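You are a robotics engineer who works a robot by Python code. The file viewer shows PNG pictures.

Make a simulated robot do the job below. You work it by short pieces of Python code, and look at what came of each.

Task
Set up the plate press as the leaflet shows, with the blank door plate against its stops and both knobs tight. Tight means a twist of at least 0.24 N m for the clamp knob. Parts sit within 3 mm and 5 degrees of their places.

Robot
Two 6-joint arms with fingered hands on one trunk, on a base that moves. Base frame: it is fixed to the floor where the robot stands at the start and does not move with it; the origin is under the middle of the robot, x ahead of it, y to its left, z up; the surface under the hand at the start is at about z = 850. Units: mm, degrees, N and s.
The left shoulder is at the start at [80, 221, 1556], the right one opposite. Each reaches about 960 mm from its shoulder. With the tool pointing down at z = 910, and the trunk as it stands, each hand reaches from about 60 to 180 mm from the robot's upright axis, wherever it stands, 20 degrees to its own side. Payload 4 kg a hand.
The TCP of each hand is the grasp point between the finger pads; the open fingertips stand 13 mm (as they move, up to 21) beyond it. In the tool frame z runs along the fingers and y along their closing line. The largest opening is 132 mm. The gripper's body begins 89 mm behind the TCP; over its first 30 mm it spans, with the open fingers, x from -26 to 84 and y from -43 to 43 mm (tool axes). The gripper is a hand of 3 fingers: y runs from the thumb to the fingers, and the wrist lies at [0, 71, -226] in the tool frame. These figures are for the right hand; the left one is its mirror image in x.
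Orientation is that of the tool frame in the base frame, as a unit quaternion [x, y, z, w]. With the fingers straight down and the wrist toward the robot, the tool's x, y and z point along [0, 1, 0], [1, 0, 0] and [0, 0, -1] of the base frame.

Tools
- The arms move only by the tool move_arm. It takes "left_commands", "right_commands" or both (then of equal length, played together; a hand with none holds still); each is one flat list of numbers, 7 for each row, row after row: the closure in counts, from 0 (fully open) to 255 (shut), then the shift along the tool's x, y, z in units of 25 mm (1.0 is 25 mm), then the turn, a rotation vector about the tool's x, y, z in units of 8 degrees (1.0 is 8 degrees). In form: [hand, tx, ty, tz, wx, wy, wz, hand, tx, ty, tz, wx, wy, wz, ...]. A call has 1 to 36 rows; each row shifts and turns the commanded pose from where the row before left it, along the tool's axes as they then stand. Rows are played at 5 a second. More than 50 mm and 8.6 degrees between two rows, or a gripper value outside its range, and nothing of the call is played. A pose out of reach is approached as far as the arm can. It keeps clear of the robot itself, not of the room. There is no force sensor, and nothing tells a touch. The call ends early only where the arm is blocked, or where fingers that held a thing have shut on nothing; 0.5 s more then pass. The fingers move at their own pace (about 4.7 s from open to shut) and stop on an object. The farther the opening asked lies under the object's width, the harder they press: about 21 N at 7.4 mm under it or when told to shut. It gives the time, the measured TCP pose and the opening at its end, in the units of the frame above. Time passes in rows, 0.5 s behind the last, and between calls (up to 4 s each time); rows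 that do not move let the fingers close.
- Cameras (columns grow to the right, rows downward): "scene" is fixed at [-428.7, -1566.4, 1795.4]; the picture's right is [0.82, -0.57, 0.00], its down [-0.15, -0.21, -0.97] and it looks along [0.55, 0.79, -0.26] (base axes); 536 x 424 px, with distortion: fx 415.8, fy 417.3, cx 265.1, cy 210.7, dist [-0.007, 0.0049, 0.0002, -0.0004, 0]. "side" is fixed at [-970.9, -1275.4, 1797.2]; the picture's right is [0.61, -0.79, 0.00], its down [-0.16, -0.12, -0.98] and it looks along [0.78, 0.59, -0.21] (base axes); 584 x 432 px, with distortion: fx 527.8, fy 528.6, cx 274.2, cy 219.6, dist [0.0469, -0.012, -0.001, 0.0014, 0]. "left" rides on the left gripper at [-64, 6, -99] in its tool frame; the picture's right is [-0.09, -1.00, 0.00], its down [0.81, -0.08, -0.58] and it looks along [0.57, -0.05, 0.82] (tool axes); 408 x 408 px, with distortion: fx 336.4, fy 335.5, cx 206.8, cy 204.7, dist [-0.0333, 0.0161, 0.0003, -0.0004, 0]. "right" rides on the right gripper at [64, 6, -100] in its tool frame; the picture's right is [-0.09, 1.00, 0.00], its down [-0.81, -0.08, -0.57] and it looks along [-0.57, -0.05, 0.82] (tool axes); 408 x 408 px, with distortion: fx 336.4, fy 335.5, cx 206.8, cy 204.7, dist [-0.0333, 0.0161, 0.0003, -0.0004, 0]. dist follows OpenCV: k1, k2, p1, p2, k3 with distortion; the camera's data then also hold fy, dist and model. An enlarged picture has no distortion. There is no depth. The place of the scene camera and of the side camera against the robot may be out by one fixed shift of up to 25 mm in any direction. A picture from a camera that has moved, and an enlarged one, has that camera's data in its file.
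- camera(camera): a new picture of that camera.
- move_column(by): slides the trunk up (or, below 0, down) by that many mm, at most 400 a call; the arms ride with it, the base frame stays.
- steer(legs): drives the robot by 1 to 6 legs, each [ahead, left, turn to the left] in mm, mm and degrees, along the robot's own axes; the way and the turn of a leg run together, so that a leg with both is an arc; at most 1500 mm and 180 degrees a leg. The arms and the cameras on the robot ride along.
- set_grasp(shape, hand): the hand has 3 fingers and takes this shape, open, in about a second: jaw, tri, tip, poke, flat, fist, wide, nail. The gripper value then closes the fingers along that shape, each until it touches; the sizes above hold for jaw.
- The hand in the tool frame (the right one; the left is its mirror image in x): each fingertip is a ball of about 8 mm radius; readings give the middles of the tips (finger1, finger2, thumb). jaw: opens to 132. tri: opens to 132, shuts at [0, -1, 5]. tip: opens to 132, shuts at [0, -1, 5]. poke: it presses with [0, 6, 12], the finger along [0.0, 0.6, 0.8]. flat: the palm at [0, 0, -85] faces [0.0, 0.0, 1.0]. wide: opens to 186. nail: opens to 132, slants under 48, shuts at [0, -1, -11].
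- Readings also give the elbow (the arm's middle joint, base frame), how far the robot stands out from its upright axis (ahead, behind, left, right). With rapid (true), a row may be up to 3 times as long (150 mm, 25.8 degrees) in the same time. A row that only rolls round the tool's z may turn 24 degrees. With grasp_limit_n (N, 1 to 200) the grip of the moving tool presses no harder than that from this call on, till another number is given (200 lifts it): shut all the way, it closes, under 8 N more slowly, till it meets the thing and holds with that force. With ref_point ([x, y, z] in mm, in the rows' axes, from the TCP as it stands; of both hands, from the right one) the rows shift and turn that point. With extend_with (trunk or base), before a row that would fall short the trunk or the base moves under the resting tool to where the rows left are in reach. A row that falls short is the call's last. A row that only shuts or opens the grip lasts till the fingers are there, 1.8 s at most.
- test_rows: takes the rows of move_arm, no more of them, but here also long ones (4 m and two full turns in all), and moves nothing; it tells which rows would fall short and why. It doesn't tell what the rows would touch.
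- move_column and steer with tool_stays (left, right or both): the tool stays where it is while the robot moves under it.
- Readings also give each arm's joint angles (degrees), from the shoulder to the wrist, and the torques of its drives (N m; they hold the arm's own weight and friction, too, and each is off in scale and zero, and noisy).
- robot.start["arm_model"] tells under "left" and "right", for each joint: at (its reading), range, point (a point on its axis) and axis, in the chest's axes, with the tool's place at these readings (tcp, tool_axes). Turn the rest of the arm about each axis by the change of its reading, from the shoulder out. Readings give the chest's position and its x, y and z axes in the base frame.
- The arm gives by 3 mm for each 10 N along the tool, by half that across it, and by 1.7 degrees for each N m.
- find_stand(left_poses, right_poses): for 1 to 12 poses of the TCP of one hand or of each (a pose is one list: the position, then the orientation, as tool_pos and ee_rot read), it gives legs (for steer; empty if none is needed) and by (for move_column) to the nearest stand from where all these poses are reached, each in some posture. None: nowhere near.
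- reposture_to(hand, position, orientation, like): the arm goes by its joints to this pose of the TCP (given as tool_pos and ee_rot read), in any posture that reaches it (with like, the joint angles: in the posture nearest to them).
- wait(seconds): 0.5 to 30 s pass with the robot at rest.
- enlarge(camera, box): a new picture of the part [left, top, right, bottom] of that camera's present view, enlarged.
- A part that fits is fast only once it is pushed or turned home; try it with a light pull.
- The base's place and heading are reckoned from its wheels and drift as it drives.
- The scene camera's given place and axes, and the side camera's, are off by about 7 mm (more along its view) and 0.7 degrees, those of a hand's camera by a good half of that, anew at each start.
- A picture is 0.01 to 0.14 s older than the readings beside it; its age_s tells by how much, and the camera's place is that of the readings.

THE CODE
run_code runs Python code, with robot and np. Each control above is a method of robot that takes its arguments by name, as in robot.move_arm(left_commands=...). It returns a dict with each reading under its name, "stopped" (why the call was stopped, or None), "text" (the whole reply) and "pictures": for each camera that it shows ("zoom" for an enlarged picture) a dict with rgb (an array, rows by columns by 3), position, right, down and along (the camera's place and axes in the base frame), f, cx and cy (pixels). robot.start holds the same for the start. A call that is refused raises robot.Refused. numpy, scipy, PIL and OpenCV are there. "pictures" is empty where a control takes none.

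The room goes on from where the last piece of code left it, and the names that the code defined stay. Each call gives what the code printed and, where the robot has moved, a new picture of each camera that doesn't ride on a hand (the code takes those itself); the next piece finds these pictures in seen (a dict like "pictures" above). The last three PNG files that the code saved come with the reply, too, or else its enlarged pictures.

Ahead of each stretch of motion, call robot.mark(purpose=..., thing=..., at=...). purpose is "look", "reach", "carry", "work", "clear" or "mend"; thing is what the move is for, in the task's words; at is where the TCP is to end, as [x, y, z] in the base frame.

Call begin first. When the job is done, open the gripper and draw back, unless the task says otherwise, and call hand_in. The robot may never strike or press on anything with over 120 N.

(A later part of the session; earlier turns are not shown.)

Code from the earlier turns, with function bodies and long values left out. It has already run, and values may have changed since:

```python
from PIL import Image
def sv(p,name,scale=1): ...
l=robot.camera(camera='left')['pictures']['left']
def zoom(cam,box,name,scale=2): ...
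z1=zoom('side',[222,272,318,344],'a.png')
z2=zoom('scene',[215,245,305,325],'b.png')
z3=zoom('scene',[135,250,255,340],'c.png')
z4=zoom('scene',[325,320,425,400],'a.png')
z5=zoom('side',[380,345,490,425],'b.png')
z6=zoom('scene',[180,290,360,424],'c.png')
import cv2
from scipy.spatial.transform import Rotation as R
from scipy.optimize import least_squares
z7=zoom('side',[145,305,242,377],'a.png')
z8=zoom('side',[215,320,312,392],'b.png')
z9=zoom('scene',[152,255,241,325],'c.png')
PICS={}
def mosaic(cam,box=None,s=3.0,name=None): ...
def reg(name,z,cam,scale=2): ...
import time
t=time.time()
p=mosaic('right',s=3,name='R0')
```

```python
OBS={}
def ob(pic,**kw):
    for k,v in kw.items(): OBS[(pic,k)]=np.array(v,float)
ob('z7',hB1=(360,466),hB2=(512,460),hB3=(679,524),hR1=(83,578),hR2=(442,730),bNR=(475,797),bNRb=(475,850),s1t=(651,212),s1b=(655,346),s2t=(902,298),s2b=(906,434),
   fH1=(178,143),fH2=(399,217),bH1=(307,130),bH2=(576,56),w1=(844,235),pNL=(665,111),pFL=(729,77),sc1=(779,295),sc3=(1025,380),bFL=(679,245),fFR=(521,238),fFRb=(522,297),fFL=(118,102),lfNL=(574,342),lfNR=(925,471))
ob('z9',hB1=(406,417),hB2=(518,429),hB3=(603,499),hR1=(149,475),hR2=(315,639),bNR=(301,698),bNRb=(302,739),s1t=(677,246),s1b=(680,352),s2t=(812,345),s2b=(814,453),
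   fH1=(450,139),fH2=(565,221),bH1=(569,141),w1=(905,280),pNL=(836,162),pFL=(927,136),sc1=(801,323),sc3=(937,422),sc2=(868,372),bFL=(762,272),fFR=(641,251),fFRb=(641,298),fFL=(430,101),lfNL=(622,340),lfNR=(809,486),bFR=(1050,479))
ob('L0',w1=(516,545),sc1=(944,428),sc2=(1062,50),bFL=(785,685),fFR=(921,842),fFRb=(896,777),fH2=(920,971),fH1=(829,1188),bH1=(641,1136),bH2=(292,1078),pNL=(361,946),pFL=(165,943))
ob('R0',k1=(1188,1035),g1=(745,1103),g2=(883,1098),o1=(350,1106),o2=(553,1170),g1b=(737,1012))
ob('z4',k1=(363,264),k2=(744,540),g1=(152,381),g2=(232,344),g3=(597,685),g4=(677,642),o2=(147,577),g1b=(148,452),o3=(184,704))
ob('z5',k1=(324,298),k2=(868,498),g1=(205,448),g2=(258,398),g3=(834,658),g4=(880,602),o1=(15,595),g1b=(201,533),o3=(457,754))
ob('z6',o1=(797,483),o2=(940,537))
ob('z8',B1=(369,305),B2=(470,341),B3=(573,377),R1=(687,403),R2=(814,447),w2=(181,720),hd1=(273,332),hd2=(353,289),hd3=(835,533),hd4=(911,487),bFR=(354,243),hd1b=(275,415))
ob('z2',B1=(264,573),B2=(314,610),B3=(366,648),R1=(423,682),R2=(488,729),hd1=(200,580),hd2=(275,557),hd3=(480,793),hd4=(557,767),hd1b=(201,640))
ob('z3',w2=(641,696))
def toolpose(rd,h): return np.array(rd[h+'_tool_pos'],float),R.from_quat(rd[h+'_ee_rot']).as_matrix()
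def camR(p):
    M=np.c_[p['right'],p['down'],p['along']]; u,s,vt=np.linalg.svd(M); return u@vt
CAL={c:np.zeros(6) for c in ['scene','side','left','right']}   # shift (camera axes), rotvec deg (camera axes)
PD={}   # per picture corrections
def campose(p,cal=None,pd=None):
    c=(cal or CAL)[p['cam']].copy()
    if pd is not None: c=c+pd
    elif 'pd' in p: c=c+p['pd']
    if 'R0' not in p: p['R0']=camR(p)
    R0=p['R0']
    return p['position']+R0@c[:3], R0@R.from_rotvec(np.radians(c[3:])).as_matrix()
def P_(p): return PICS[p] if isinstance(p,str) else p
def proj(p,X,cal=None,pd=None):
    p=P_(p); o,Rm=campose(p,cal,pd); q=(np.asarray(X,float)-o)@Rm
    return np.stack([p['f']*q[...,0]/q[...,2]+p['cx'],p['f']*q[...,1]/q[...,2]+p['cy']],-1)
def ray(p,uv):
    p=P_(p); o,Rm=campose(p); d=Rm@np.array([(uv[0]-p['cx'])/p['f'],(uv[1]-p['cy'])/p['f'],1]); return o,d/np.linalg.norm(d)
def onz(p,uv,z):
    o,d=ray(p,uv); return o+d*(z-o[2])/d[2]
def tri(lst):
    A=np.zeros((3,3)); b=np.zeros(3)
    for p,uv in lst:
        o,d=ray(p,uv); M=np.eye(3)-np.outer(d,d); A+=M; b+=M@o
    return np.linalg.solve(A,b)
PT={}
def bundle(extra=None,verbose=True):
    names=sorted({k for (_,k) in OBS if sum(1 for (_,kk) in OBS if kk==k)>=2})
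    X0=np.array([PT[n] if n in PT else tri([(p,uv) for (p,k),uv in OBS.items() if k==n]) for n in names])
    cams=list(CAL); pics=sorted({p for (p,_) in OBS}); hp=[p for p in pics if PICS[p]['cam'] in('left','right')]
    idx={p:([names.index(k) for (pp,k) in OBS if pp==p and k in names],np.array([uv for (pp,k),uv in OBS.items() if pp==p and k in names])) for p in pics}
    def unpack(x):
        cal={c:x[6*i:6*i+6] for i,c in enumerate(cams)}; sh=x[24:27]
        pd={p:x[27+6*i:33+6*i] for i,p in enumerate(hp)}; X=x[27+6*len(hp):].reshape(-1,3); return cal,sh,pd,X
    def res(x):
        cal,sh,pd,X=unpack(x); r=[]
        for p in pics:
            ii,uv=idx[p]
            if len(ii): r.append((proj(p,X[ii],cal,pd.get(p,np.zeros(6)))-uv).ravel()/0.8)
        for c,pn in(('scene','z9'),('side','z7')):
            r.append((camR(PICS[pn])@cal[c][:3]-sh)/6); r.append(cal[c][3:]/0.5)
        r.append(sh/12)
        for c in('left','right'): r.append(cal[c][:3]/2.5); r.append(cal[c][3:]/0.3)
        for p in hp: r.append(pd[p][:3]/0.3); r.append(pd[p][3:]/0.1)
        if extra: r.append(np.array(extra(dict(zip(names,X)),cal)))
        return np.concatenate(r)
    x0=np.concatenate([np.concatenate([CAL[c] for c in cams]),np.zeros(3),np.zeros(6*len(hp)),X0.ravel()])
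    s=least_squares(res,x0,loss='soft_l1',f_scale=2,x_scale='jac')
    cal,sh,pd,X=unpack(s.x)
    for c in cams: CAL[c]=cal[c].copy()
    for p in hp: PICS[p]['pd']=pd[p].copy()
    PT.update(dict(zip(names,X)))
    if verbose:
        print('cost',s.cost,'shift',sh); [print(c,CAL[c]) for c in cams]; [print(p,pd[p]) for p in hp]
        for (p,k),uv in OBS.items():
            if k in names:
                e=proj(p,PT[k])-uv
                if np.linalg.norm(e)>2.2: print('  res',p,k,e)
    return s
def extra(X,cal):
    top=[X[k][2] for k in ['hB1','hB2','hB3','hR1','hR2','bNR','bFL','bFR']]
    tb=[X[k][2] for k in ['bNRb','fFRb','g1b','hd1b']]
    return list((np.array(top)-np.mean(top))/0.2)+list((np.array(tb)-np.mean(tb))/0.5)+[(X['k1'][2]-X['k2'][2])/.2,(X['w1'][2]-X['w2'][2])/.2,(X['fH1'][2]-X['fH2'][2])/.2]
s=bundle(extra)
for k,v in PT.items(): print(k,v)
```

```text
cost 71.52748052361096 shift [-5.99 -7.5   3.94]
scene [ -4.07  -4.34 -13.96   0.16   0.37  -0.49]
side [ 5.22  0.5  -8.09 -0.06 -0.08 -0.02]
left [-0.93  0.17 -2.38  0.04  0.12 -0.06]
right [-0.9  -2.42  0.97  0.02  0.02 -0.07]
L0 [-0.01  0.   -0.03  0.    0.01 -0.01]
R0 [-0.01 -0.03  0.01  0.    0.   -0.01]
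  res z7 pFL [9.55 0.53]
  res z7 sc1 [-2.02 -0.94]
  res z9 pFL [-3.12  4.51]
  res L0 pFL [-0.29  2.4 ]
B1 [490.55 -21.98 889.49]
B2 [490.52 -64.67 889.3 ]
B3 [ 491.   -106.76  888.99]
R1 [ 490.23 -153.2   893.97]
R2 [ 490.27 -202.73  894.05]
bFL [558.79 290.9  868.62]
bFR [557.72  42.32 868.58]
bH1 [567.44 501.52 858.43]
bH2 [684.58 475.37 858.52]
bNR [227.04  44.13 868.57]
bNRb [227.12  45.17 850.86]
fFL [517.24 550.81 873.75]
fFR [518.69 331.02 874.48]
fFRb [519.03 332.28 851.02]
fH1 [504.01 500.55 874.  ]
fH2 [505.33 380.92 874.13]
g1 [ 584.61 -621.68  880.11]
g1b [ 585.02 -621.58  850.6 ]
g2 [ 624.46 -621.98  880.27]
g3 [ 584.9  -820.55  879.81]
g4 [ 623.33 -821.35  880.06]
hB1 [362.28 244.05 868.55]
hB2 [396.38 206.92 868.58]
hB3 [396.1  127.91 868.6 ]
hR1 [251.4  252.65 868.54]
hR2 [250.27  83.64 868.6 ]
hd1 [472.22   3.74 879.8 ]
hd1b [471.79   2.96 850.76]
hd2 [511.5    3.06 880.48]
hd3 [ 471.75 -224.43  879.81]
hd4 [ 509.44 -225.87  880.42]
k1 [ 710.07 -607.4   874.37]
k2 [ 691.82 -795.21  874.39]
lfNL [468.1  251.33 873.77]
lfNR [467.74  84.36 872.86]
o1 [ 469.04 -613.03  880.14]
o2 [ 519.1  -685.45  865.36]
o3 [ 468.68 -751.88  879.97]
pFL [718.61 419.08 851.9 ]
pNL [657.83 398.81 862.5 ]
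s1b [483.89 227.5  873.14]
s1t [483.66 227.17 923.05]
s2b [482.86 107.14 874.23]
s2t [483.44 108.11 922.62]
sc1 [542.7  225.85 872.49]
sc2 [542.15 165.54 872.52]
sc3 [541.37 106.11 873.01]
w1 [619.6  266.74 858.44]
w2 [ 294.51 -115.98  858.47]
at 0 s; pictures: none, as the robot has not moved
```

```python
del OBS[('z7','pFL')]; PT.pop('pFL')
s=bundle(extra)
for k,v in PT.items(): print(k,v,end='; ')
print()
print('plate',[onz('L0',u,862.5) for u in [(361,946),(165,943),(285,506),(170,505)]])
print('bar',[onz('L0',u,858.5) for u in [(218,1045),(211,1083),(697,1161),(719,1129)]])
print('frame',[onz('z3',u,874.3) for u in [(89,231),(226,356),(627,251),(471,140),(149,233),(254,326),(562,246),(449,163)]])
print('leaflet',onz('L0',(853,187),851),onz('z8',(1014,496),851),onz('z2',(665,782),851), onz('z2',(1008,667),852))
print('table',[onz('z3',u,850.6) for u in [(7,273),(797,92),(565,841)]],onz('z4',(850,515),850.6),onz('L0',(140,1183),850.6),onz('L0',(755,1205),850.6))
def dia(p,n,u0,u1):
    o,Rm=campose(P_(p)); q=(PT[n]-o)@Rm; return (u1-u0)*q[2]/P_(p)['f']/np.sqrt(1+(q[0]/q[2])**2)
print('blue',dia('z8','B1',348,391),'red',dia('z8','R1',655,719),'washer',dia('z8','w2',143,219),'knob',dia('z5','k2',807,929),'hub',dia('z5','k2',831,898),'khole',dia('z5','k2',854,882),'stud',dia('z7','s2t',892,913),'hB',dia('z7','hB3',668,690),'hR',dia('z7','hR2',428,457),'fH',dia('L0','fH2',901,939),'bH',dia('L0','bH1',627,655),'whole',dia('L0','w1',494,537))
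AM=robot.start['arm_model']
def fk(h,q,full=False):
    m=AM[h]; Rm=np.eye(3); t=np.zeros(3); pts=[]
    for i in range(7):
        if i==2: continue
        a=np.array(m['axis'][i]); a=a/np.linalg.norm(a); p=np.array(m['point'][i])
        pts.append(Rm@p+t)
        Ri=R.from_rotvec(a*np.radians(q[i]-m['at'][i])).as_matrix()
        t=t+Rm@(p-Ri@p); Rm=Rm@Ri
    T=np.array(m['tool_axes']).T
    out=(Rm@np.array(m['tcp'])+t,Rm@T)
    return out+(np.array(pts),) if full else out
ST=robot.start
def chest(rd=None):
    rd=rd or ST; return np.array(rd['chest position'],float),np.array(rd['chest axes'],float).T
for h in('left','right'):
    c,C=chest(); p,Rm=fk(h,ST[h+'_joint angles']); print(c+C@p,ST[h+'_tool_pos'])
print(robot.test_rows(right_commands=[0,0,0,0,0,0,11])['text'])
print(robot.test_rows(right_commands=[0,0,0,0,0,0,-11])['text'])
```

```text
cost 30.095087003230443 shift [-7.92 -8.57  3.9 ]
scene [ -6.11  -4.2  -16.73   0.2    0.4   -0.59]
side [ 5.51  1.5  -9.76 -0.02 -0.1  -0.08]
left [-1.12 -0.39 -1.69 -0.08  0.38  0.04]
right [-1.03 -2.01  0.23 -0.01  0.01 -0.07]
L0 [-0.02 -0.01 -0.02 -0.01  0.04  0.  ]
R0 [-0.01 -0.03  0.   -0.    0.   -0.01]
  res z7 sc1 [-2.15 -1.03]
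B1 [489.73 -22.64 890.16]; B2 [489.71 -65.36 889.99]; B3 [ 490.18 -107.46  889.7 ]; R1 [ 489.4  -153.94  894.7 ]; R2 [ 489.45 -203.48  894.81]; bFL [558.13 290.48 869.14]; bFR [557.23  41.99 869.11]; bH1 [566.39 500.75 859.07]; bH2 [682.88 473.84 859.25]; bNR [225.91  43.03 869.1 ]; bNRb [225.97  43.99 851.44]; fFL [516.69 550.85 874.  ]; fFR [518.02 330.69 874.91]; fFRb [518.29 331.88 851.57]; fH1 [503.09 500.09 874.55]; fH2 [504.58 380.53 874.64]; g1 [ 584.47 -622.19  880.77]; g1b [ 584.9  -622.1   851.23]; g2 [ 624.39 -622.45  880.95]; g3 [ 584.91 -821.13  880.43]; g4 [ 623.51 -821.87  880.65]; hB1 [361.28 243.24 869.07]; hB2 [395.46 206.2  869.1 ]; hB3 [395.22 127.2  869.12]; hR1 [250.22 251.54 869.06]; hR2 [249.16  82.58 869.12]; hd1 [471.4    3.06 880.45]; hd1b [471.07   2.34 851.35]; hd2 [510.76   2.46 881.13]; hd3 [ 470.94 -225.2   880.56]; hd4 [ 508.71 -226.56  881.16]; k1 [ 710.14 -607.78  875.08]; k2 [ 692.06 -795.7   875.08]; lfNL [467.34 250.86 874.25]; lfNR [466.94  83.73 873.44]; o1 [ 468.66 -613.67  880.75]; o2 [ 518.82 -686.11  866.  ]; o3 [ 468.17 -752.67  880.73]; pNL [656.36 397.34 863.48]; s1b [483.15 227.04 873.64]; s1t [482.77 226.63 923.62]; s2b [482.09 106.56 874.8 ]; s2t [482.53 107.46 923.27]; sc1 [542.21 225.71 872.91]; sc2 [541.76 165.68 872.87]; sc3 [540.73 105.68 873.59]; w1 [618.62 266.08 859.26]; w2 [ 293.27 -117.24  859.29]; pFL [710.83 402.91 862.09]; 
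plate [array([656.56, 399.  , 862.5 ]), array([710.62, 402.28, 862.5 ]), array([664.81, 259.16, 862.5 ]), array([687.55, 261.05, 862.5 ])]
bar [array([704.52, 458.06, 858.5 ]), array([709.58, 480.19, 858.5 ]), array([544.4 , 517.59, 858.5 ]), array([539.91, 495.33, 858.5 ])]
frame [array([256.07, 542.41, 874.3 ]), array([258.89, 325.87, 874.3 ]), array([517.77, 330.89, 874.3 ]), array([515.78, 548.7 , 874.3 ]), array([285.6 , 518.98, 874.3 ]), array([287.58, 355.22, 874.3 ]), array([488.14, 359.78, 874.3 ]), array([487.01, 520.38, 874.3 ])]
leaflet [562.51 191.42 851.  ] [ 572.46 -221.43  851.  ] [ 570.93 -218.69  851.  ] [ 758.61 -224.35  852.  ]
table [array([209.67, 561.6 , 850.6 ]), array([767.76, 558.52, 850.6 ]), array([ 212.28, -197.28,  850.6 ])] [ 764.65 -787.22  850.6 ] [749.66 566.21 850.6 ] [513.97 565.46 850.6 ]
blue 13.997230357737509 red 20.06637238424531 washer 22.28038616101904 knob 36.027361159542394 hub 19.785518013847053 khole 8.268574692353992 stud 7.017129224197195 hB 7.167094504143744 hR 8.766664241507002 fH 9.80574123237385 bH 9.68597131568311 whole 8.958648232865414
[597.86 221.51 942.76] [600.4, 219.2, 940.4]
[ 565.02 -398.4   944.7 ] [568.1, -398.8, 942.7]
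every row is in reach
right fingertips at the last pose, as now bent (base frame): [[581.0, -472.0, 939.0], [558.0, -473.0, 939.0], [564.0, -324.0, 940.0]]
every row is in reach
right fingertips at the last pose, as now bent (base frame): [[558.0, -324.0, 939.0], [582.0, -325.0, 939.0], [564.0, -473.0, 940.0]]
at 0 s; pictures: scene, side
```

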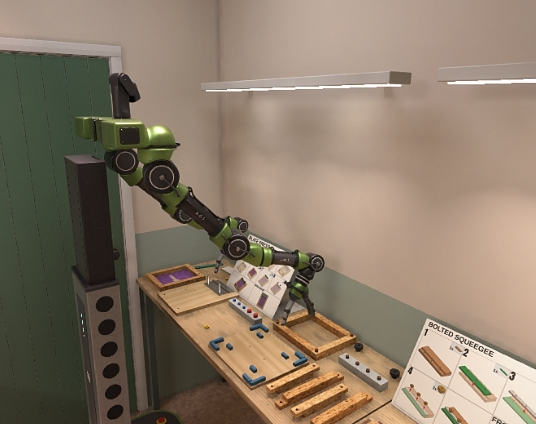

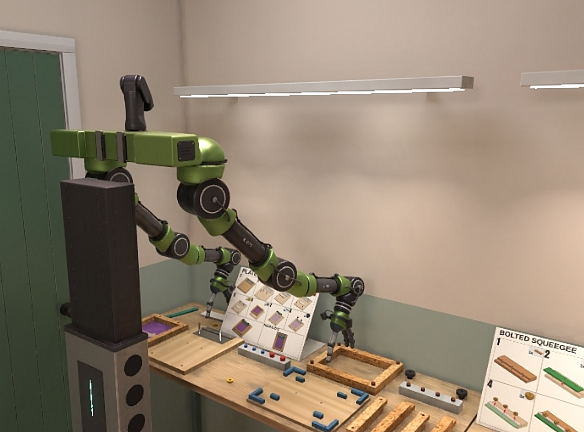

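```python
def Rdown(psi,tilt=None):
    c,s=np.cos(np.radians(psi)),np.sin(np.radians(psi))
    M=np.array([[-s,c,0],[c,s,0],[0,0,-1.]]).T
    if tilt is not None: M=R.from_rotvec(np.radians(tilt)).as_matrix()@M
    return M
JI=[0,1,3,4,5,6]
def ik(h,pos,Rm,q0,ch=None):
    c,C=ch if ch is not None else chest()
    pc=C.T@(np.array(pos,float)-c); Rc=C.T@Rm
    q=np.array(q0,float); m=AM[h]
    for it in range(60):
        p,Rq=fk(h,q); e=np.r_[pc-p,200*R.from_matrix(Rc@Rq.T).as_rotvec()]
        if np.linalg.norm(e)<0.05: return q,True
        # jacobian
        Rm_=np.eye(3); t=np.zeros(3); J=[]
        for i in JI:
            a=np.array(m['axis'][i]); a=a/np.linalg.norm(a); pp=np.array(m['point'][i])
            aw=Rm_@a; pw=Rm_@pp+t; J.append(np.r_[np.cross(aw,p-pw),200*aw])
            Ri=R.from_rotvec(a*np.radians(q[i]-m['at'][i])).as_matrix(); t=t+Rm_@(pp-Ri@pp); Rm_=Rm_@Ri
        J=np.array(J).T; dq=np.degrees(np.linalg.solve(J.T@J+np.eye(6)*4,J.T@e))
        dq*=min(1,20/np.abs(dq).max()); q[JI]+=dq
    return q,False
def margin(h,q):
    rg=np.array(AM[h]['range'])[JI]; return min((q[JI]-rg[:,0]).min(),(rg[:,1]-q[JI]).min())
def wrap(q): return (q+180)%360-180
def iks(h,pos,Rm,ch=None):
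    out=[]
    for q0 in ([0,30,0,60,0,-80,0],[0,30,0,60,40,-60,90],[0,30,0,60,-40,-60,-90]):
        q,ok=ik(h,pos,Rm,q0,ch)
        if ok and 0<wrap(q)[3]<170 and abs(wrap(q)[0])<115:
            q=wrap(q); q2=q.copy(); q2[4]+=180; q2[5]*=-1; q2[6]+=180; q2=wrap(q2)
            return sorted([q,q2],key=lambda x:x[5])
    return []
def yawmap(h,pos,dz=0,dx=0,dy=0):
    c,C=chest(robot.start); ch=(c+[dx,dy,dz],C); s=''
    for psi in range(-180,180,15):
        ss=iks(h,pos,Rdown(psi),ch)
        s+=('.' if not ss else 'O' if margin(h,ss[0])>3 else 'f' if margin(h,ss[1])>3 else '-')+('|' if psi in(-105,-15,75) else '')
    return s
PL={'B1':[490,-23,890],'R2':[490,-203,890],'hB1':[361,243,880],'hB3':[395,127,880],'hR1':[250,251,880],'hR2':[249,83,880],'plate':[688,330,860],'w1':[619,266,860],'w2':[293,-117,860],'s1':[483,227,935],'s2':[483,107,935],'frame':[388,345,865],'bar':[625,487,860],'k1':[710,-608,870],'k2':[692,-796,870]}
for dz in (0,-100):
    print('dz',dz,'     -180  |-90   |0     |90')
    for k,v in PL.items(): print('%6s'%k,'L',yawmap('left',v,dz),'  R',yawmap('right',v,dz))
ob('z1',lfTL=(222,-20))
o,d=ray('z1',(212,0)); print(o+d*(194-o[1])/d[1])
zz=mosaic('side',[200,235,350,365],s=5,name='S1'); sv(zz,'a.png')
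```

```text
dz 0      -180  |-90   |0     |90
    B1 L OOOOOO|OOOOOO|OOOOOO|OOOO-O   R OO-OOO|OOOOOO|----OO|OOOOOO
    R2 L OO....|......|.....O|OOO-OO   R -OOOOO|OOOO--|----OO|OOOOOO
   hB1 L -OOOOO|OOO---|----OO|OOOOOO   R OOOO-O|OOOOO.|......|...OOO
   hB3 L OOOOOO|OO----|---OOO|OOOOO-   R OOO-OO|OOOOOO|OOOOOO|OOOOOO
   hR1 L OOOOOO|OOOO--|-----O|OOOOOO   R OOOOO-|OOOOOO|OOO...|.OOOOO
   hR2 L OOOOOO|------|--OOOO|OOOOOO   R OOOO-O|OOOOOO|O-----|--OOOO
 plate L ......|......|......|......   R ......|......|......|......
    w1 L -OOOOO|O.....|......|.OOOOO   R ......|......|......|......
    w2 L OOOOOO|O----O|OOOOOO|OO-OOO   R OO-OOO|OOOOO-|-----O|OOOOOO
    s1 L -OOOOO|OO----|-----O|OOOOOO   R OOO-OO|OOOO..|......|....OO
    s2 L OOOOOO|O-----|----OO|OOOOO-   R OOO-OO|OOOOOO|O----O|OOOOOO
 frame L OOOOOO|OOOOO-|-----O|OOOOOO   R ......|......|......|......
   bar L OO-O..|......|......|......   R ......|......|......|......
    k1 L ......|......|......|......   R ......|......|......|......
    k2 L ......|......|......|......   R ......|......|......|......
dz -100      -180  |-90   |0     |90
    B1 L OOOOOO|------|---OOO|OOOO-O   R OO-OOO|OOO---|------|-OOOOO
    R2 L OOOOOO|......|.OOOOO|OOO-OO   R -OOOOO|O-----|------|OOOOOO
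   hB1 L -OOOOO|O-----|------|OOOOOO   R OOOO-O|OOOOOO|O-----|--OOOO
   hB3 L OOOOOO|------|-----O|OOOOO-   R OOO-OO|OOOOO-|------|--OOOO
   hR1 L OOOOOO|OO----|------|-OOOOO   R OOOOO-|OOOOOO|O-----|---OOO
   hR2 L OOOO--|------|---OOO|OOO-OO   R OOOO-O|OOOOO-|------|----OO
 plate L O-OOOO|O.....|......|.OOOOO   R ......|......|......|......
    w1 L -OOOOO|OOOOO-|---OOO|OOOOOO   R ......|......|......|......
    w2 L OOOO--|------|-OOOOO|OO-OOO   R OO-OOO|OOO---|------|-OOOOO
    s1 L -OOOOO|O-----|------|OOOOOO   R OOO-OO|OOOOOO|O.....|OOOOOO
    s2 L OOOOOO|------|-----O|OOOOO-   R OO--OO|OOOO--|------|--OOOO
 frame L O-OOOO|OOO---|------|-OOOOO   R OOOO-O|OOO...|......|......
   bar L OO-OOO|OOO...|......|..OOOO   R ......|......|......|......
    k1 L ......|......|......|......   R ......|......|......|......
    k2 L ......|......|......|......   R ......|......|......|......
[ 704.19  194.   1093.16]
at 0 s; pictures: a.png
```

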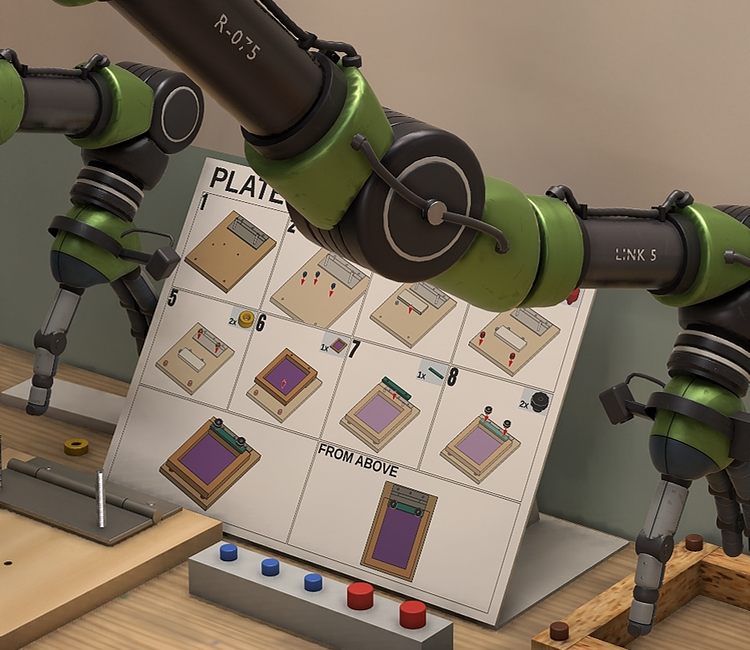

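```python
del OBS[('z1','lfTL')]
def zoomat(cam,X,half=None,s=6,name=None,up=1):
    """enlarge round a base-frame point"""
    p=robot.camera(camera=cam)['pictures'][cam]; p=dict(p); p['cam']=cam
    u=proj(p,X); H,W=p['rgb'].shape[:2]
    hw,hh=(W/s/2,H/s/2) if half is None else (half if np.ndim(half) else (half,half))
    x0=min(max(0,u[0]-hw),W-2*hw); y0=min(max(0,u[1]-hh),H-2*hh)
    m=mosaic(cam,[x0,y0,x0+2*hw-1e-6,y0+2*hh-1e-6],s=s)
    if up!=1:
        m['rgb']=cv2.resize(m['rgb'],None,fx=up,fy=up,interpolation=cv2.INTER_CUBIC); m['f']*=up; m['cx']=(m['cx']+.5)*up-.5; m['cy']=(m['cy']+.5)*up-.5
    if name: PICS[name]=m
    return m
sv(zoomat('scene',[568,-399,1000],up=2),'a.png')
sv(zoomat('side',[568,-399,1000],up=2),'b.png')
sv(mosaic('scene',[40,230,230,424],s=4,name='S2'),'c.png')
```

```text
at 0 s; pictures: a.png, b.png, c.png
```

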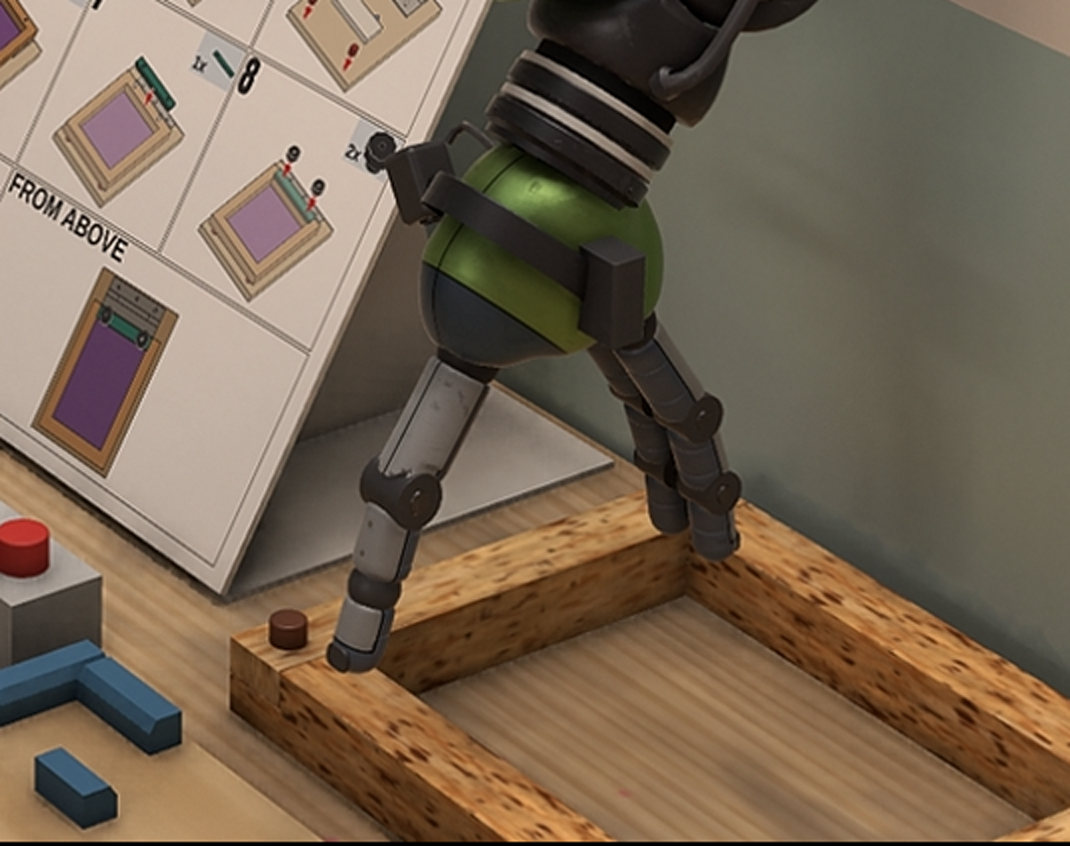

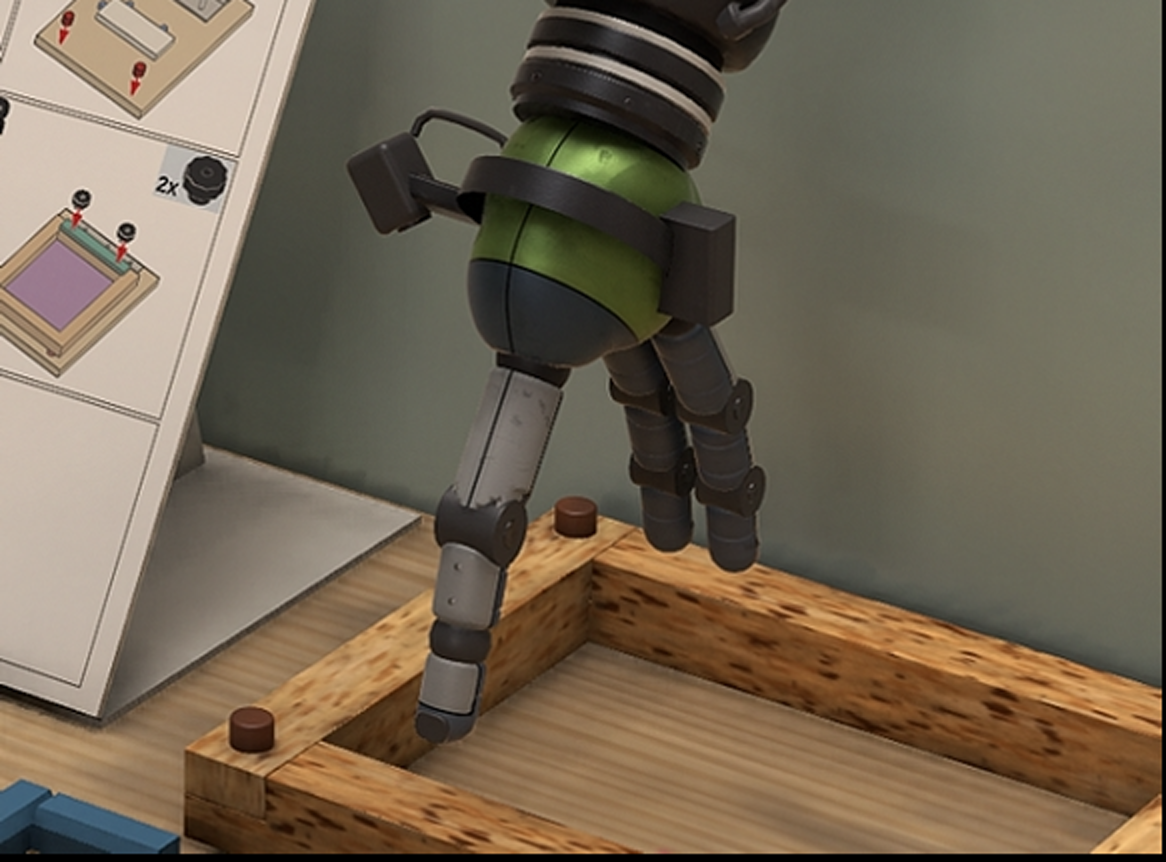

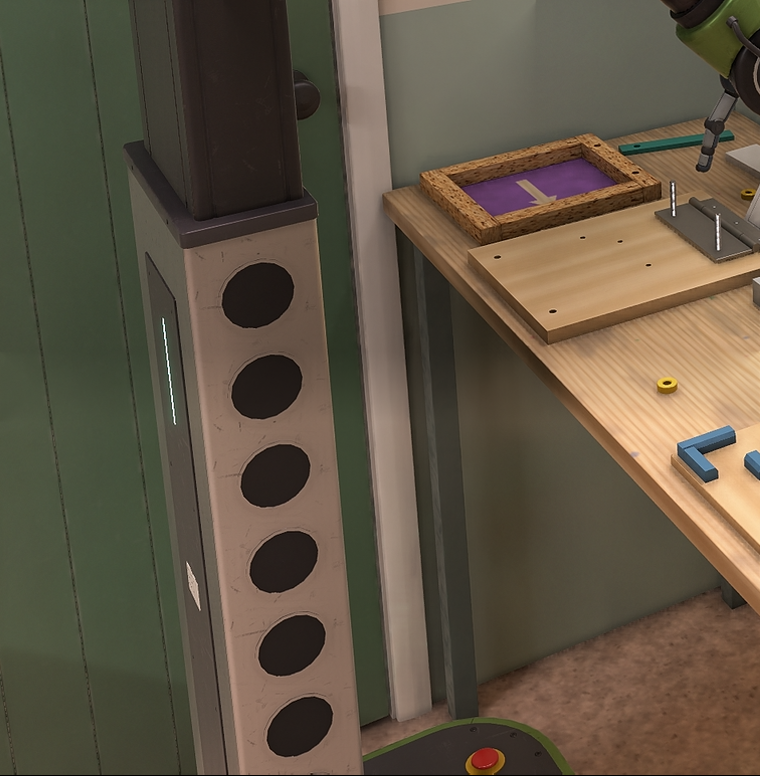

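```python
print('wall',onz('S2',(478,688),0),onz('S2',(718,590),0),'doorframe',onz('S2',(397,720),0),onz('S2',(430,708),0))
for z in (200,250,300): print('base',z,onz('S2',(365,760),z),onz('S2',(480,718),z),onz('S2',(560,738),z),onz('S2',(595,772),z))
def onplane(p,uv,ax,val):
    o,d=ray(p,uv); return o+d*(val-o[ax])/d[ax]
print('leg',onplane('S2',(435,300),0,235),'col',onplane('S2',(316,222),1,-70),onplane('S2',(186,248),1,-70),'knob',onplane('S2',(305,95),1,520))
def yawrange(h,pos,dz=0,dx=0,dy=0,step=3):
    c,C=chest(robot.start); ch=(c+[dx,dy,dz],C); ok=[]
    ps=list(range(0,360,step))
    for psi in ps:
        ss=iks(h,pos,Rdown(psi),ch); ok.append(bool(ss) and margin(h,ss[0])>2 and ss[0][3]>15)
    out=[]
    for i in range(len(ps)):
        if ok[i] and not ok[i-1]:
            j=i
            while ok[(j+1)%len(ps)]: j+=1
            out.append((ps[i],j*step))
    return out
for dx,dy,dz in ((40,180,-60),(0,180,-100),(40,180,-30)):
    print(dx,dy,dz)
    for k in ['B1','R2','hB1','hB3','hR1','hR2','w2','s2']: print(' R',k,yawrange('right',PL[k],dz,dx,dy))
    for k,v in [('plate',PL['plate']),('pl_end',[361,166,880]),('w1',PL['w1']),('s1',PL['s1']),('fr',PL['frame']),('fr_endR',[367,72,940]),('frL',[388,536,865]),('fr_endL',[367,262,940]),('bar',PL['bar']),('bar_end',[483,167,940])]: print(' L',k,yawrange('left',v,dz,dx,dy))
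```

```text
wall [301.84 566.95   0.  ] [721.96 564.08   0.  ] doorframe [176.2  570.02   0.  ] [225.79 566.65   0.  ]
base 200 [ 49.39 284.9  200.  ] [199.96 273.2  200.  ] [272.65 178.69 200.  ] [284.71  97.78 200.  ]
base 250 [ 34.06 226.91 250.  ] [179.94 215.58 250.  ] [250.36 124.01 250.  ] [262.04  45.62 250.  ]
base 300 [ 18.73 168.92 300.  ] [159.91 157.95 300.  ] [228.07  69.33 300.  ] [239.37  -6.54 300.  ]
leg [235.   448.65 729.2 ] col [ -47.9   -70.   1118.14] [-164.42  -70.   1122.69] knob [ 106.41  520.   1028.24]
40 180 -60
 R B1 [(72, 174), (192, 291)]
 R R2 [(45, 147), (165, 267)]
 R hB1 [(117, 222), (237, 342)]
 R hB3 [(102, 204), (219, 321)]
 R hR1 [(138, 237), (255, 354)]
 R hR2 [(117, 219), (228, 330)]
 R w2 [(45, 150), (162, 270)]
 R s2 [(102, 192), (210, 303)]
 L plate [(72, 165), (180, 276)]
 L pl_end [(27, 129), (144, 246)]
 L w1 [(174, 516)]
 L s1 [(54, 144), (162, 255)]
 L fr [(57, 162), (174, 279)]
 L fr_endR [(27, 117), (135, 228)]
 L frL [(93, 198), (213, 318)]
 L fr_endL [(57, 141), (159, 246)]
 L bar [(198, 543)]
 L bar_end [(45, 138), (156, 249)]
0 180 -100
 R B1 [(81, 174), (192, 285)]
 R R2 [(54, 150), (168, 264)]
 R hB1 [(120, 216), (234, 330)]
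 R hB3 [(108, 198), (216, 309)]
 R hR1 [(138, 231), (249, 339)]
 R hR2 [(120, 210), (222, 312)]
 R w2 [(57, 153), (168, 261)]
 R s2 [(105, 189), (210, 294)]
 L plate [(84, 165), (180, 264)]
 L pl_end [(39, 132), (150, 243)]
 L w1 [(15, 156), (174, 315)]
 L s1 [(60, 147), (168, 252)]
 L fr [(66, 162), (177, 273)]
 L fr_endR [(36, 120), (141, 225)]
 L frL [(99, 195), (213, 306)]
 L fr_endL [(66, 144), (162, 240)]
 L bar [(30, 180), (198, 348)]
 L bar_end [(54, 141), (159, 246)]
40 180 -30
 R B1 [(66, 174), (189, 300)]
 R R2 [(36, 147), (165, 276)]
 R hB1 [(108, 222), (237, 351)]
 R hB3 [(93, 204), (219, 330)]
 R hR1 [(129, 240), (252, 363)]
 R hR2 [(108, 219), (228, 339)]
 R w2 [(33, 150), (162, 279)]
 R s2 [(96, 192), (210, 309)]
 L plate [(90, 165), (180, 255)]
 L pl_end [(18, 129), (144, 255)]
 L w1 [(30, 156), (171, 300)]
 L s1 [(48, 147), (162, 261)]
 L fr [(48, 162), (174, 288)]
 L fr_endR [(21, 117), (135, 234)]
 L frL [(84, 201), (213, 327)]
 L fr_endL [(51, 144), (159, 252)]
 L bar [(48, 183), (198, 333)]
 L bar_end [(39, 138), (156, 255)]
at 0 s; pictures: none, as the robot has not moved
```

```python
from scipy.interpolate import PchipInterpolator
CMD={h:[*toolpose(ST,h),0.0] for h in('left','right')}
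LOG=[]
def psi_of(Rm): return np.degrees(np.arctan2(Rm[1,1]-Rm[0,0],Rm[0,1]+Rm[1,0]))
def tilt_of(Rm): return np.degrees(R.from_matrix(Rm@Rdown(psi_of(Rm)).T).as_rotvec())
PSI={'left':0.0,'right':0.0}
def plan(h,wps,v=40,w=8.0,ease=True,n=None):
    """wps: list of (pos,psi,grip[,tilt]); None keeps. gives list of (pos,Rm,grip,psi)"""
    p,Rm,g=CMD[h]; ps=PSI[h]+wrap(psi_of(Rm)-PSI[h]); K=[np.r_[p,ps,g,tilt_of(Rm)]]
    for wp in wps:
        k=K[-1].copy()
        if wp[0] is not None: k[:3]=wp[0]
        if len(wp)>1 and wp[1] is not None: k[3]=wp[1]
        if len(wp)>2 and wp[2] is not None: k[4]=wp[2]
        if len(wp)>3 and wp[3] is not None: k[5:]=wp[3]
        K.append(k)
    K=np.array(K); d=np.diff(K,axis=0)
    cost=np.maximum.reduce([np.linalg.norm(d[:,:3],axis=1)/v,np.hypot(d[:,3],np.linalg.norm(d[:,5:],axis=1))/w,np.full(len(d),0.05)])
    s=np.r_[0,np.cumsum(cost)]; f=PchipInterpolator(s,K)
    ss=np.linspace(0,s[-1],400); D=np.diff(f(ss),axis=0)
    c=np.r_[0,np.cumsum(np.maximum.reduce([np.linalg.norm(D[:,:3],axis=1)/v,np.hypot(D[:,3],np.linalg.norm(D[:,5:],axis=1))/w,np.full(len(D),1e-5)]))]
    def prof(n):
        a=np.ones(n)
        if ease and n>=3: a[0]=a[-1]=0.4
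        if ease and n>=6: a[1]=a[-2]=0.75; a[0]=a[-1]=0.3
        return a
    if n is None:
        n=1
        while prof(n).sum()<c[-1]-1e-6: n+=1
    a=np.cumsum(prof(n)); a=a/a[-1]*c[-1]
    return [(k[:3],Rdown(k[3],k[5:]),float(np.clip(k[4],0,255)),k[3]) for k in f(np.interp(a,c,ss))]
def rows(h,pl):
    p,Rm,g=CMD[h]; out=[]
    for (p2,R2,g2,_) in pl:
        out+=[float(g2),*map(float,Rm.T@(p2-p)/25),*map(float,np.degrees(R.from_matrix(Rm.T@R2).as_rotvec())/8)]; p,Rm=p2,R2
    return out
def check(h,pl):
    q=np.array(ST[h+'_joint angles'],float); mm=[]
    for (p,Rm,g,_) in pl:
        q,ok=ik(h,p,Rm,q); mm.append(margin(h,q) if ok else -99)
    print(h,'rows',len(pl),'margins',np.round(mm).astype(int),'q end',q)
    print(robot.test_rows(**{h+'_commands':rows(h,pl)})['text'].split('\n')[0])
def tips(h,rd=None):
    rd=rd or ST; p,Rm=toolpose(rd,h); return np.array(rd[h+'_fingertips'])@Rm.T+p
def show(h):
    p,Rm=toolpose(ST,h)
    print(h,'t',ST['time'],'pos',p,'err',p-CMD[h][0],'psi %.2f'%psi_of(Rm),'tilt',tilt_of(Rm)[:2],'w',ST[h+'_gripper_width'],'tips',ST[h+'_fingertips'],'\n   q',ST[h+'_joint angles'],'tau',ST[h+'_joint torques'],'chest',ST['chest position'])
def run(left=None,right=None,quiet=False,**kw):
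    global ST
    pls={h:list(p) for h,p in(('left',left),('right',right)) if p}
    n=max(len(p) for p in pls.values())
    for h in pls: pls[h]+= [pls[h][-1]]*(n-len(pls[h]))
    rd=robot.move_arm(**{h+'_commands':rows(h,p) for h,p in pls.items()},**kw)
    ST=rd; LOG.append({k:v for k,v in rd.items() if k!='pictures'})
    for h,p in pls.items():
        CMD[h]=[p[-1][0].copy(),p[-1][1].copy(),p[-1][2]]; PSI[h]=p[-1][3]
        if not quiet: show(h)
    if rd['stopped']: print('STOPPED',rd['stopped']); print(rd['text'])
    return rd
pl=plan('right',[([490,-365,985],55,90,[0,0,0]),([445,-188,985],135,200)])
check('right',pl)
robot.mark(purpose='reach',thing='first blue stop pin',at=[490,-23,985])
rd=run(right=pl); print(rd['text'])
sv(mosaic('right',s=3,name='R1'),'a.png')
sv(mosaic('side',[222,258,325,345],s=6,name='S3'),'b.png',2)
sv(zoomat('side',CMD['right'][0],up=2,name='S4'),'c.png')
```

```text
right rows 19 margins [-1 -3 -5 -5 -4 -2  0  3  7 10 14 17 20 23 26 29 32 34 34] q end [ -14.6    -8.31    0.    109.98  -34.19  -80.58 -121.1 ]
right hand would fall short: row 1, 2, 3, 4, 5, 6, 7 (row 1: joint 5 at its end (1 is at the shoulder); short by 5.0 mm and 2.0 degrees; another posture of the arm reaches the last pose; with extend_with the robot looks for a place from which the rows are in reach)
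right t 0.8 pos [ 568.2 -400.   941.5] err [ 123.2 -212.   -43.5] psi 0.49 tilt [0.16 0.16] w 129.4 tips [[12.2, 71.9, 4.8], [-12.6, 72.7, 4.6], [0.3, -73.5, 4.3]] 
   q [17.7, 37.1, 0.0, 40.7, -12.9, -115.8, -19.9] tau [0.06, 20.25, -0.45, 6.35, -0.3, -0.61, -0.1] chest [5.0, -0.2, 1555.0]
time: 0.8
left_tool_pos: [600.0, 219.0, 940.1]
left_ee_rot: [0.707, 0.707, -0.001, -0.001]
left_gripper_width: 131.8
left_shape: jaw
left_fingertips: [[-12.4, 73.9, 4.7], [11.6, 73.8, 5.4], [0.7, -74.3, 4.4]]
left_joint angles: [0.0, 39.1, 0.0, 36.8, 0.0, -115.9, 0.0]
left_joint torques: [-2.17, 16.59, 1.66, 3.98, -0.06, -0.74, -0.17]
left_elbow: [347.8, 220.6, 1290.1]
right_tool_pos: [568.2, -400.0, 941.5]
right_ee_rot: [0.704, 0.71, 0.0, -0.002]
right_gripper_width: 129.4
right_shape: jaw
right_fingertips: [[12.2, 71.9, 4.8], [-12.6, 72.7, 4.6], [0.3, -73.5, 4.3]]
right_joint angles: [17.7, 37.1, 0.0, 40.7, -12.9, -115.8, -19.9]
right_joint torques: [0.06, 20.25, -0.45, 6.35, -0.3, -0.61, -0.1]
right_elbow: [323.8, -299.1, 1278.8]
right hand out of reach, approached as far as the arm can: row 1 (row 1: joint 5 at its end (1 is at the shoulder); short by 5.0 mm and 2.0 degrees)
right joints allow a turn about the tool's z of: [0.0, -150.0]
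trunk travel left (down, up): [-808.0, 32.0]
robot x, y, heading: [0.2, 0.7, 0.1]
stands out: [727.0, 290.0, 292.0, 449.0]
chest position: [5.0, -0.2, 1555.0]
chest axes: [[1.0, 0.0, -0.0035], [0.0, 1.0, 0.0005], [0.0035, -0.0005, 1.0]]
at 1 s; pictures: scene, side, a.png, b.png, c.png
```

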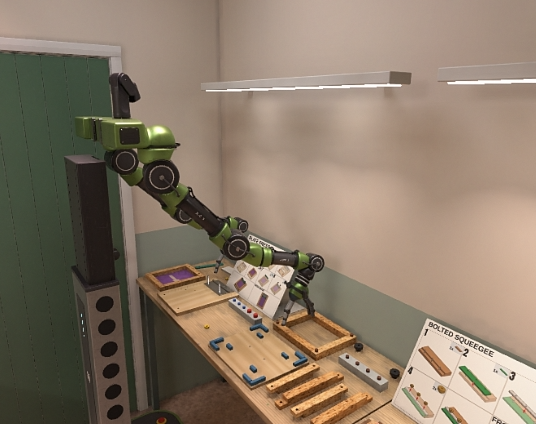

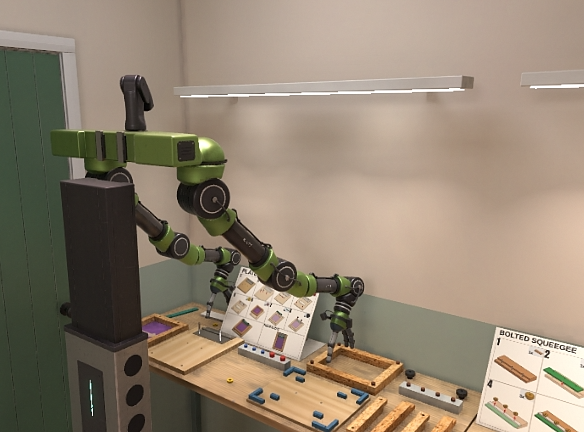

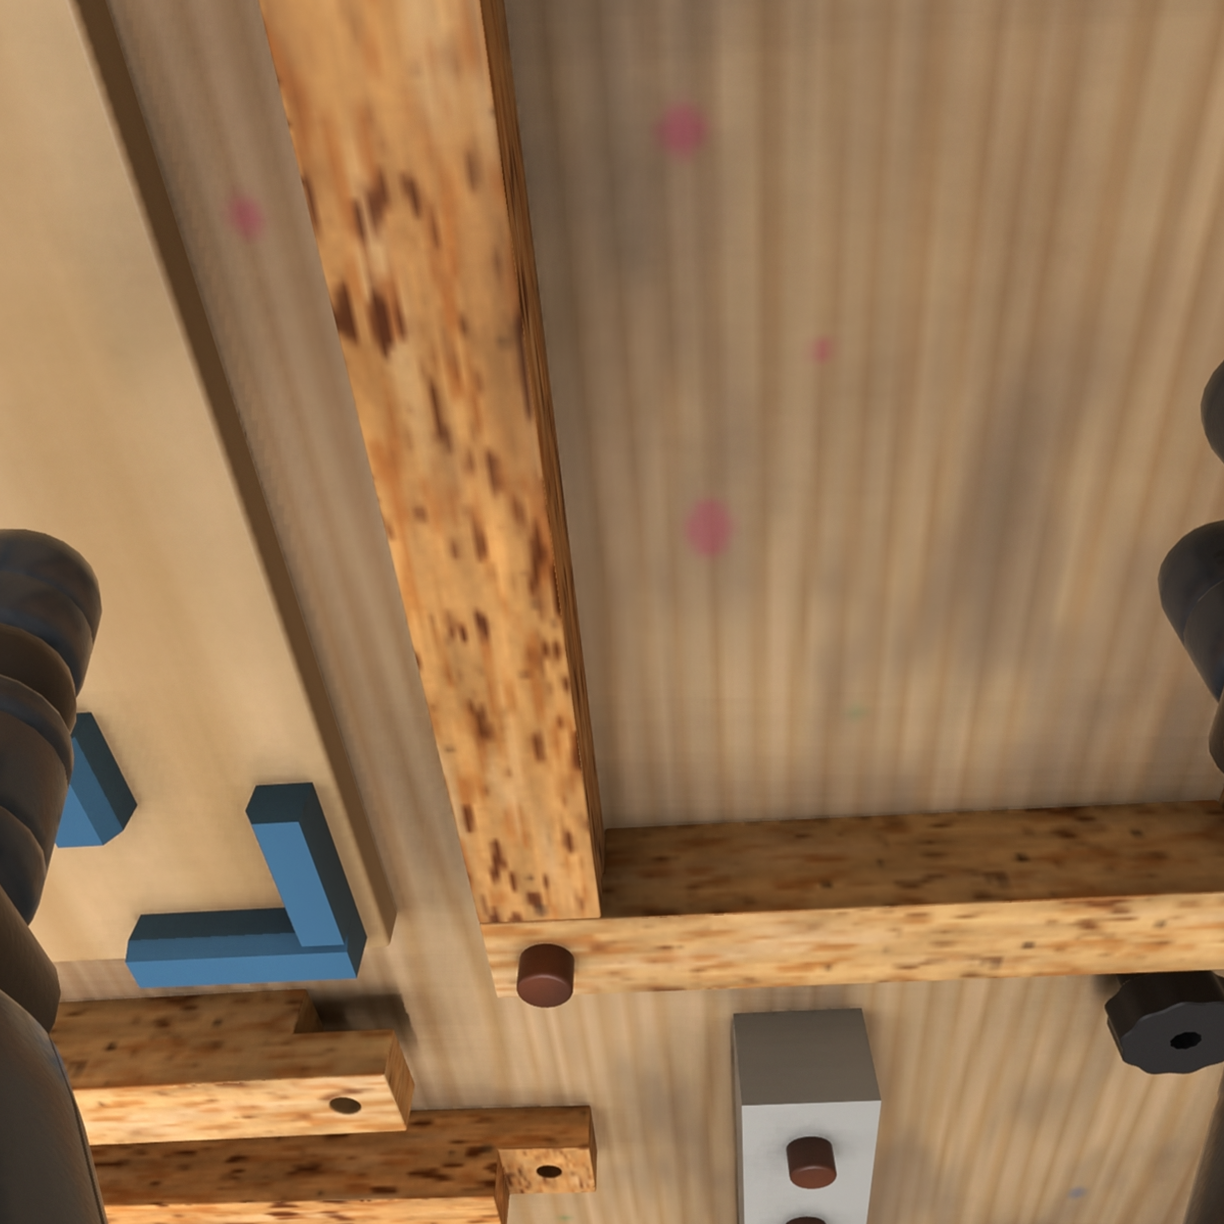

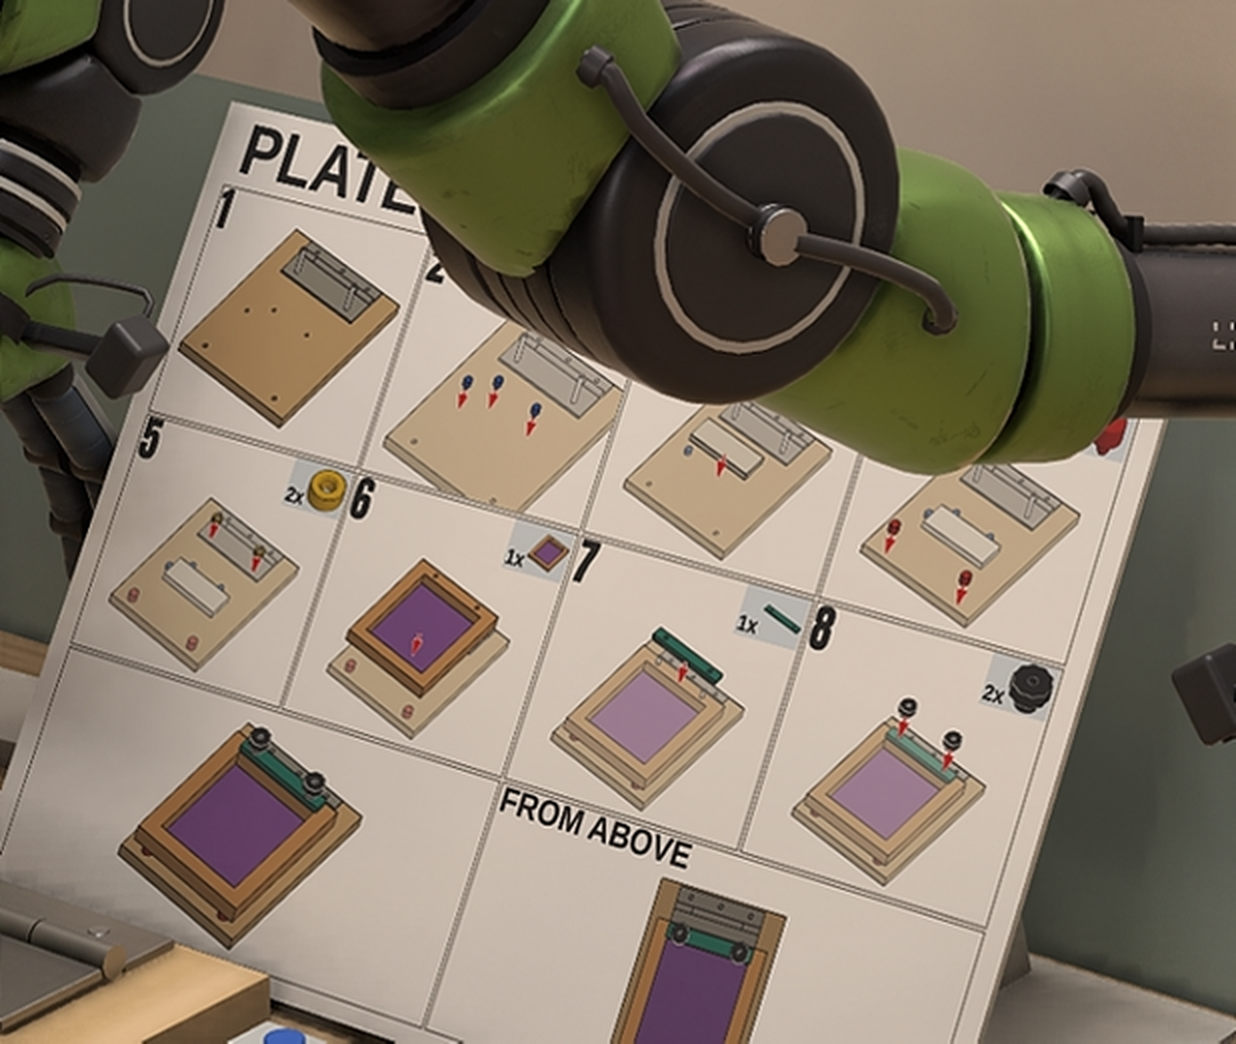

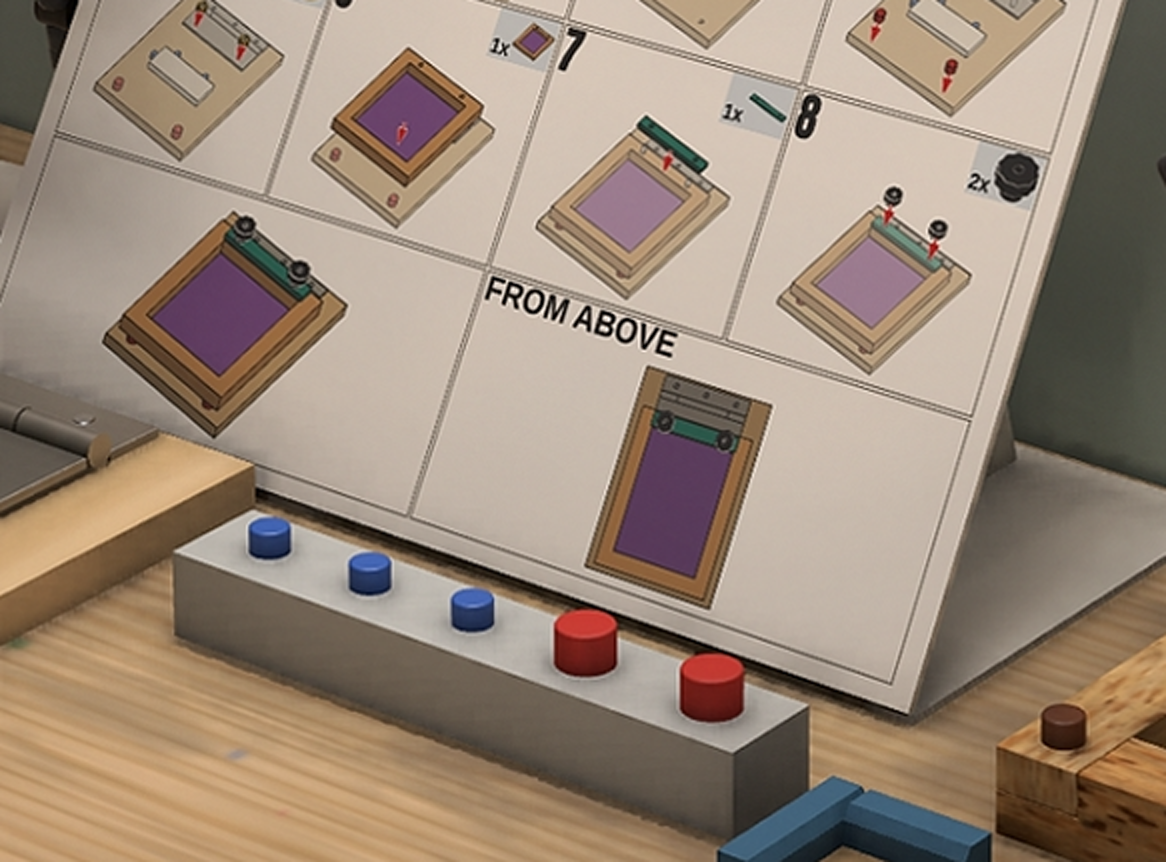

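```python
def sync(h,g=None):
    p,Rm=toolpose(ST,h); CMD[h]=[p,Rm,CMD[h][2] if g is None else g]; PSI[h]=PSI[h]+wrap(psi_of(Rm)-PSI[h])
PSI['right']=0; sync('right',5)
_run=run
def run(left=None,right=None,quiet=False,**kw):
    pls={h:list(p) for h,p in(('left',left),('right',right)) if p}
    n=max(len(p) for p in pls.values())
    t=robot.test_rows(**{h+'_commands':rows(h,p+[p[-1]]*(n-len(p))) for h,p in pls.items()})['text']
    if 'every row is in reach' not in t: raise Exception(t)
    rd=_run(left,right,quiet,**kw)
    for ln in rd['text'].split('\n'):
        if not ln.startswith(('time','left_','right_','trunk','robot x','stands','chest')): print('  >>',ln)
    return rd
pl=plan('right',[([545,-395,960],22,35,[0,-6,0]),([485,-350,985],65,100,[0,-3,0]),([445,-188,985],135,200,[0,0,0])])
check('right',pl)
rd=run(right=pl)
sv(mosaic('right',s=3,name='R1'),'a.png')
sv(mosaic('side',[222,258,325,345],s=6,name='S3'),'b.png',2)
sv(zoomat('side',CMD['right'][0],up=2,name='S4'),'c.png')
```

```text
right rows 19 margins [ 0 -1 -1  0  1  2  3  6  8 11 15 18 21 24 27 29 32 34 34] q end [ -14.61   -8.3     0.    109.97  -34.2   -80.59 -121.08]
right hand would fall short: row 2, 3, 4, 5, 6, 7, 8 (row 2: joint 5 at its end (1 is at the shoulder); short by 7.0 mm and 5.0 degrees; another posture of the arm reaches the last pose; with extend_with the robot looks for a place from which the rows are in reach)
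Traceback (most recent call last):
  File "code12", line 17, in <module>
    rd=run(right=pl)
  File "code12", line 10, in run
    if 'every row is in reach' not in t: raise Exception(t)
                                         ^^^^^^^^^^^^^^^^^^
Exception: right hand would fall short: row 2, 3, 4, 5, 6, 7, 8 (row 2: joint 5 at its end (1 is at the shoulder); short by 7.0 mm and 5.0 degrees; another posture of the arm reaches the last pose; with extend_with the robot looks for a place from which the rows are in reach)
right fingertips at the last pose, as now bent (base frame): [[384.0, -145.0, 981.0], [401.0, -128.0, 981.0], [496.0, -239.0, 982.0]]
at 1 s; pictures: scene, side
```

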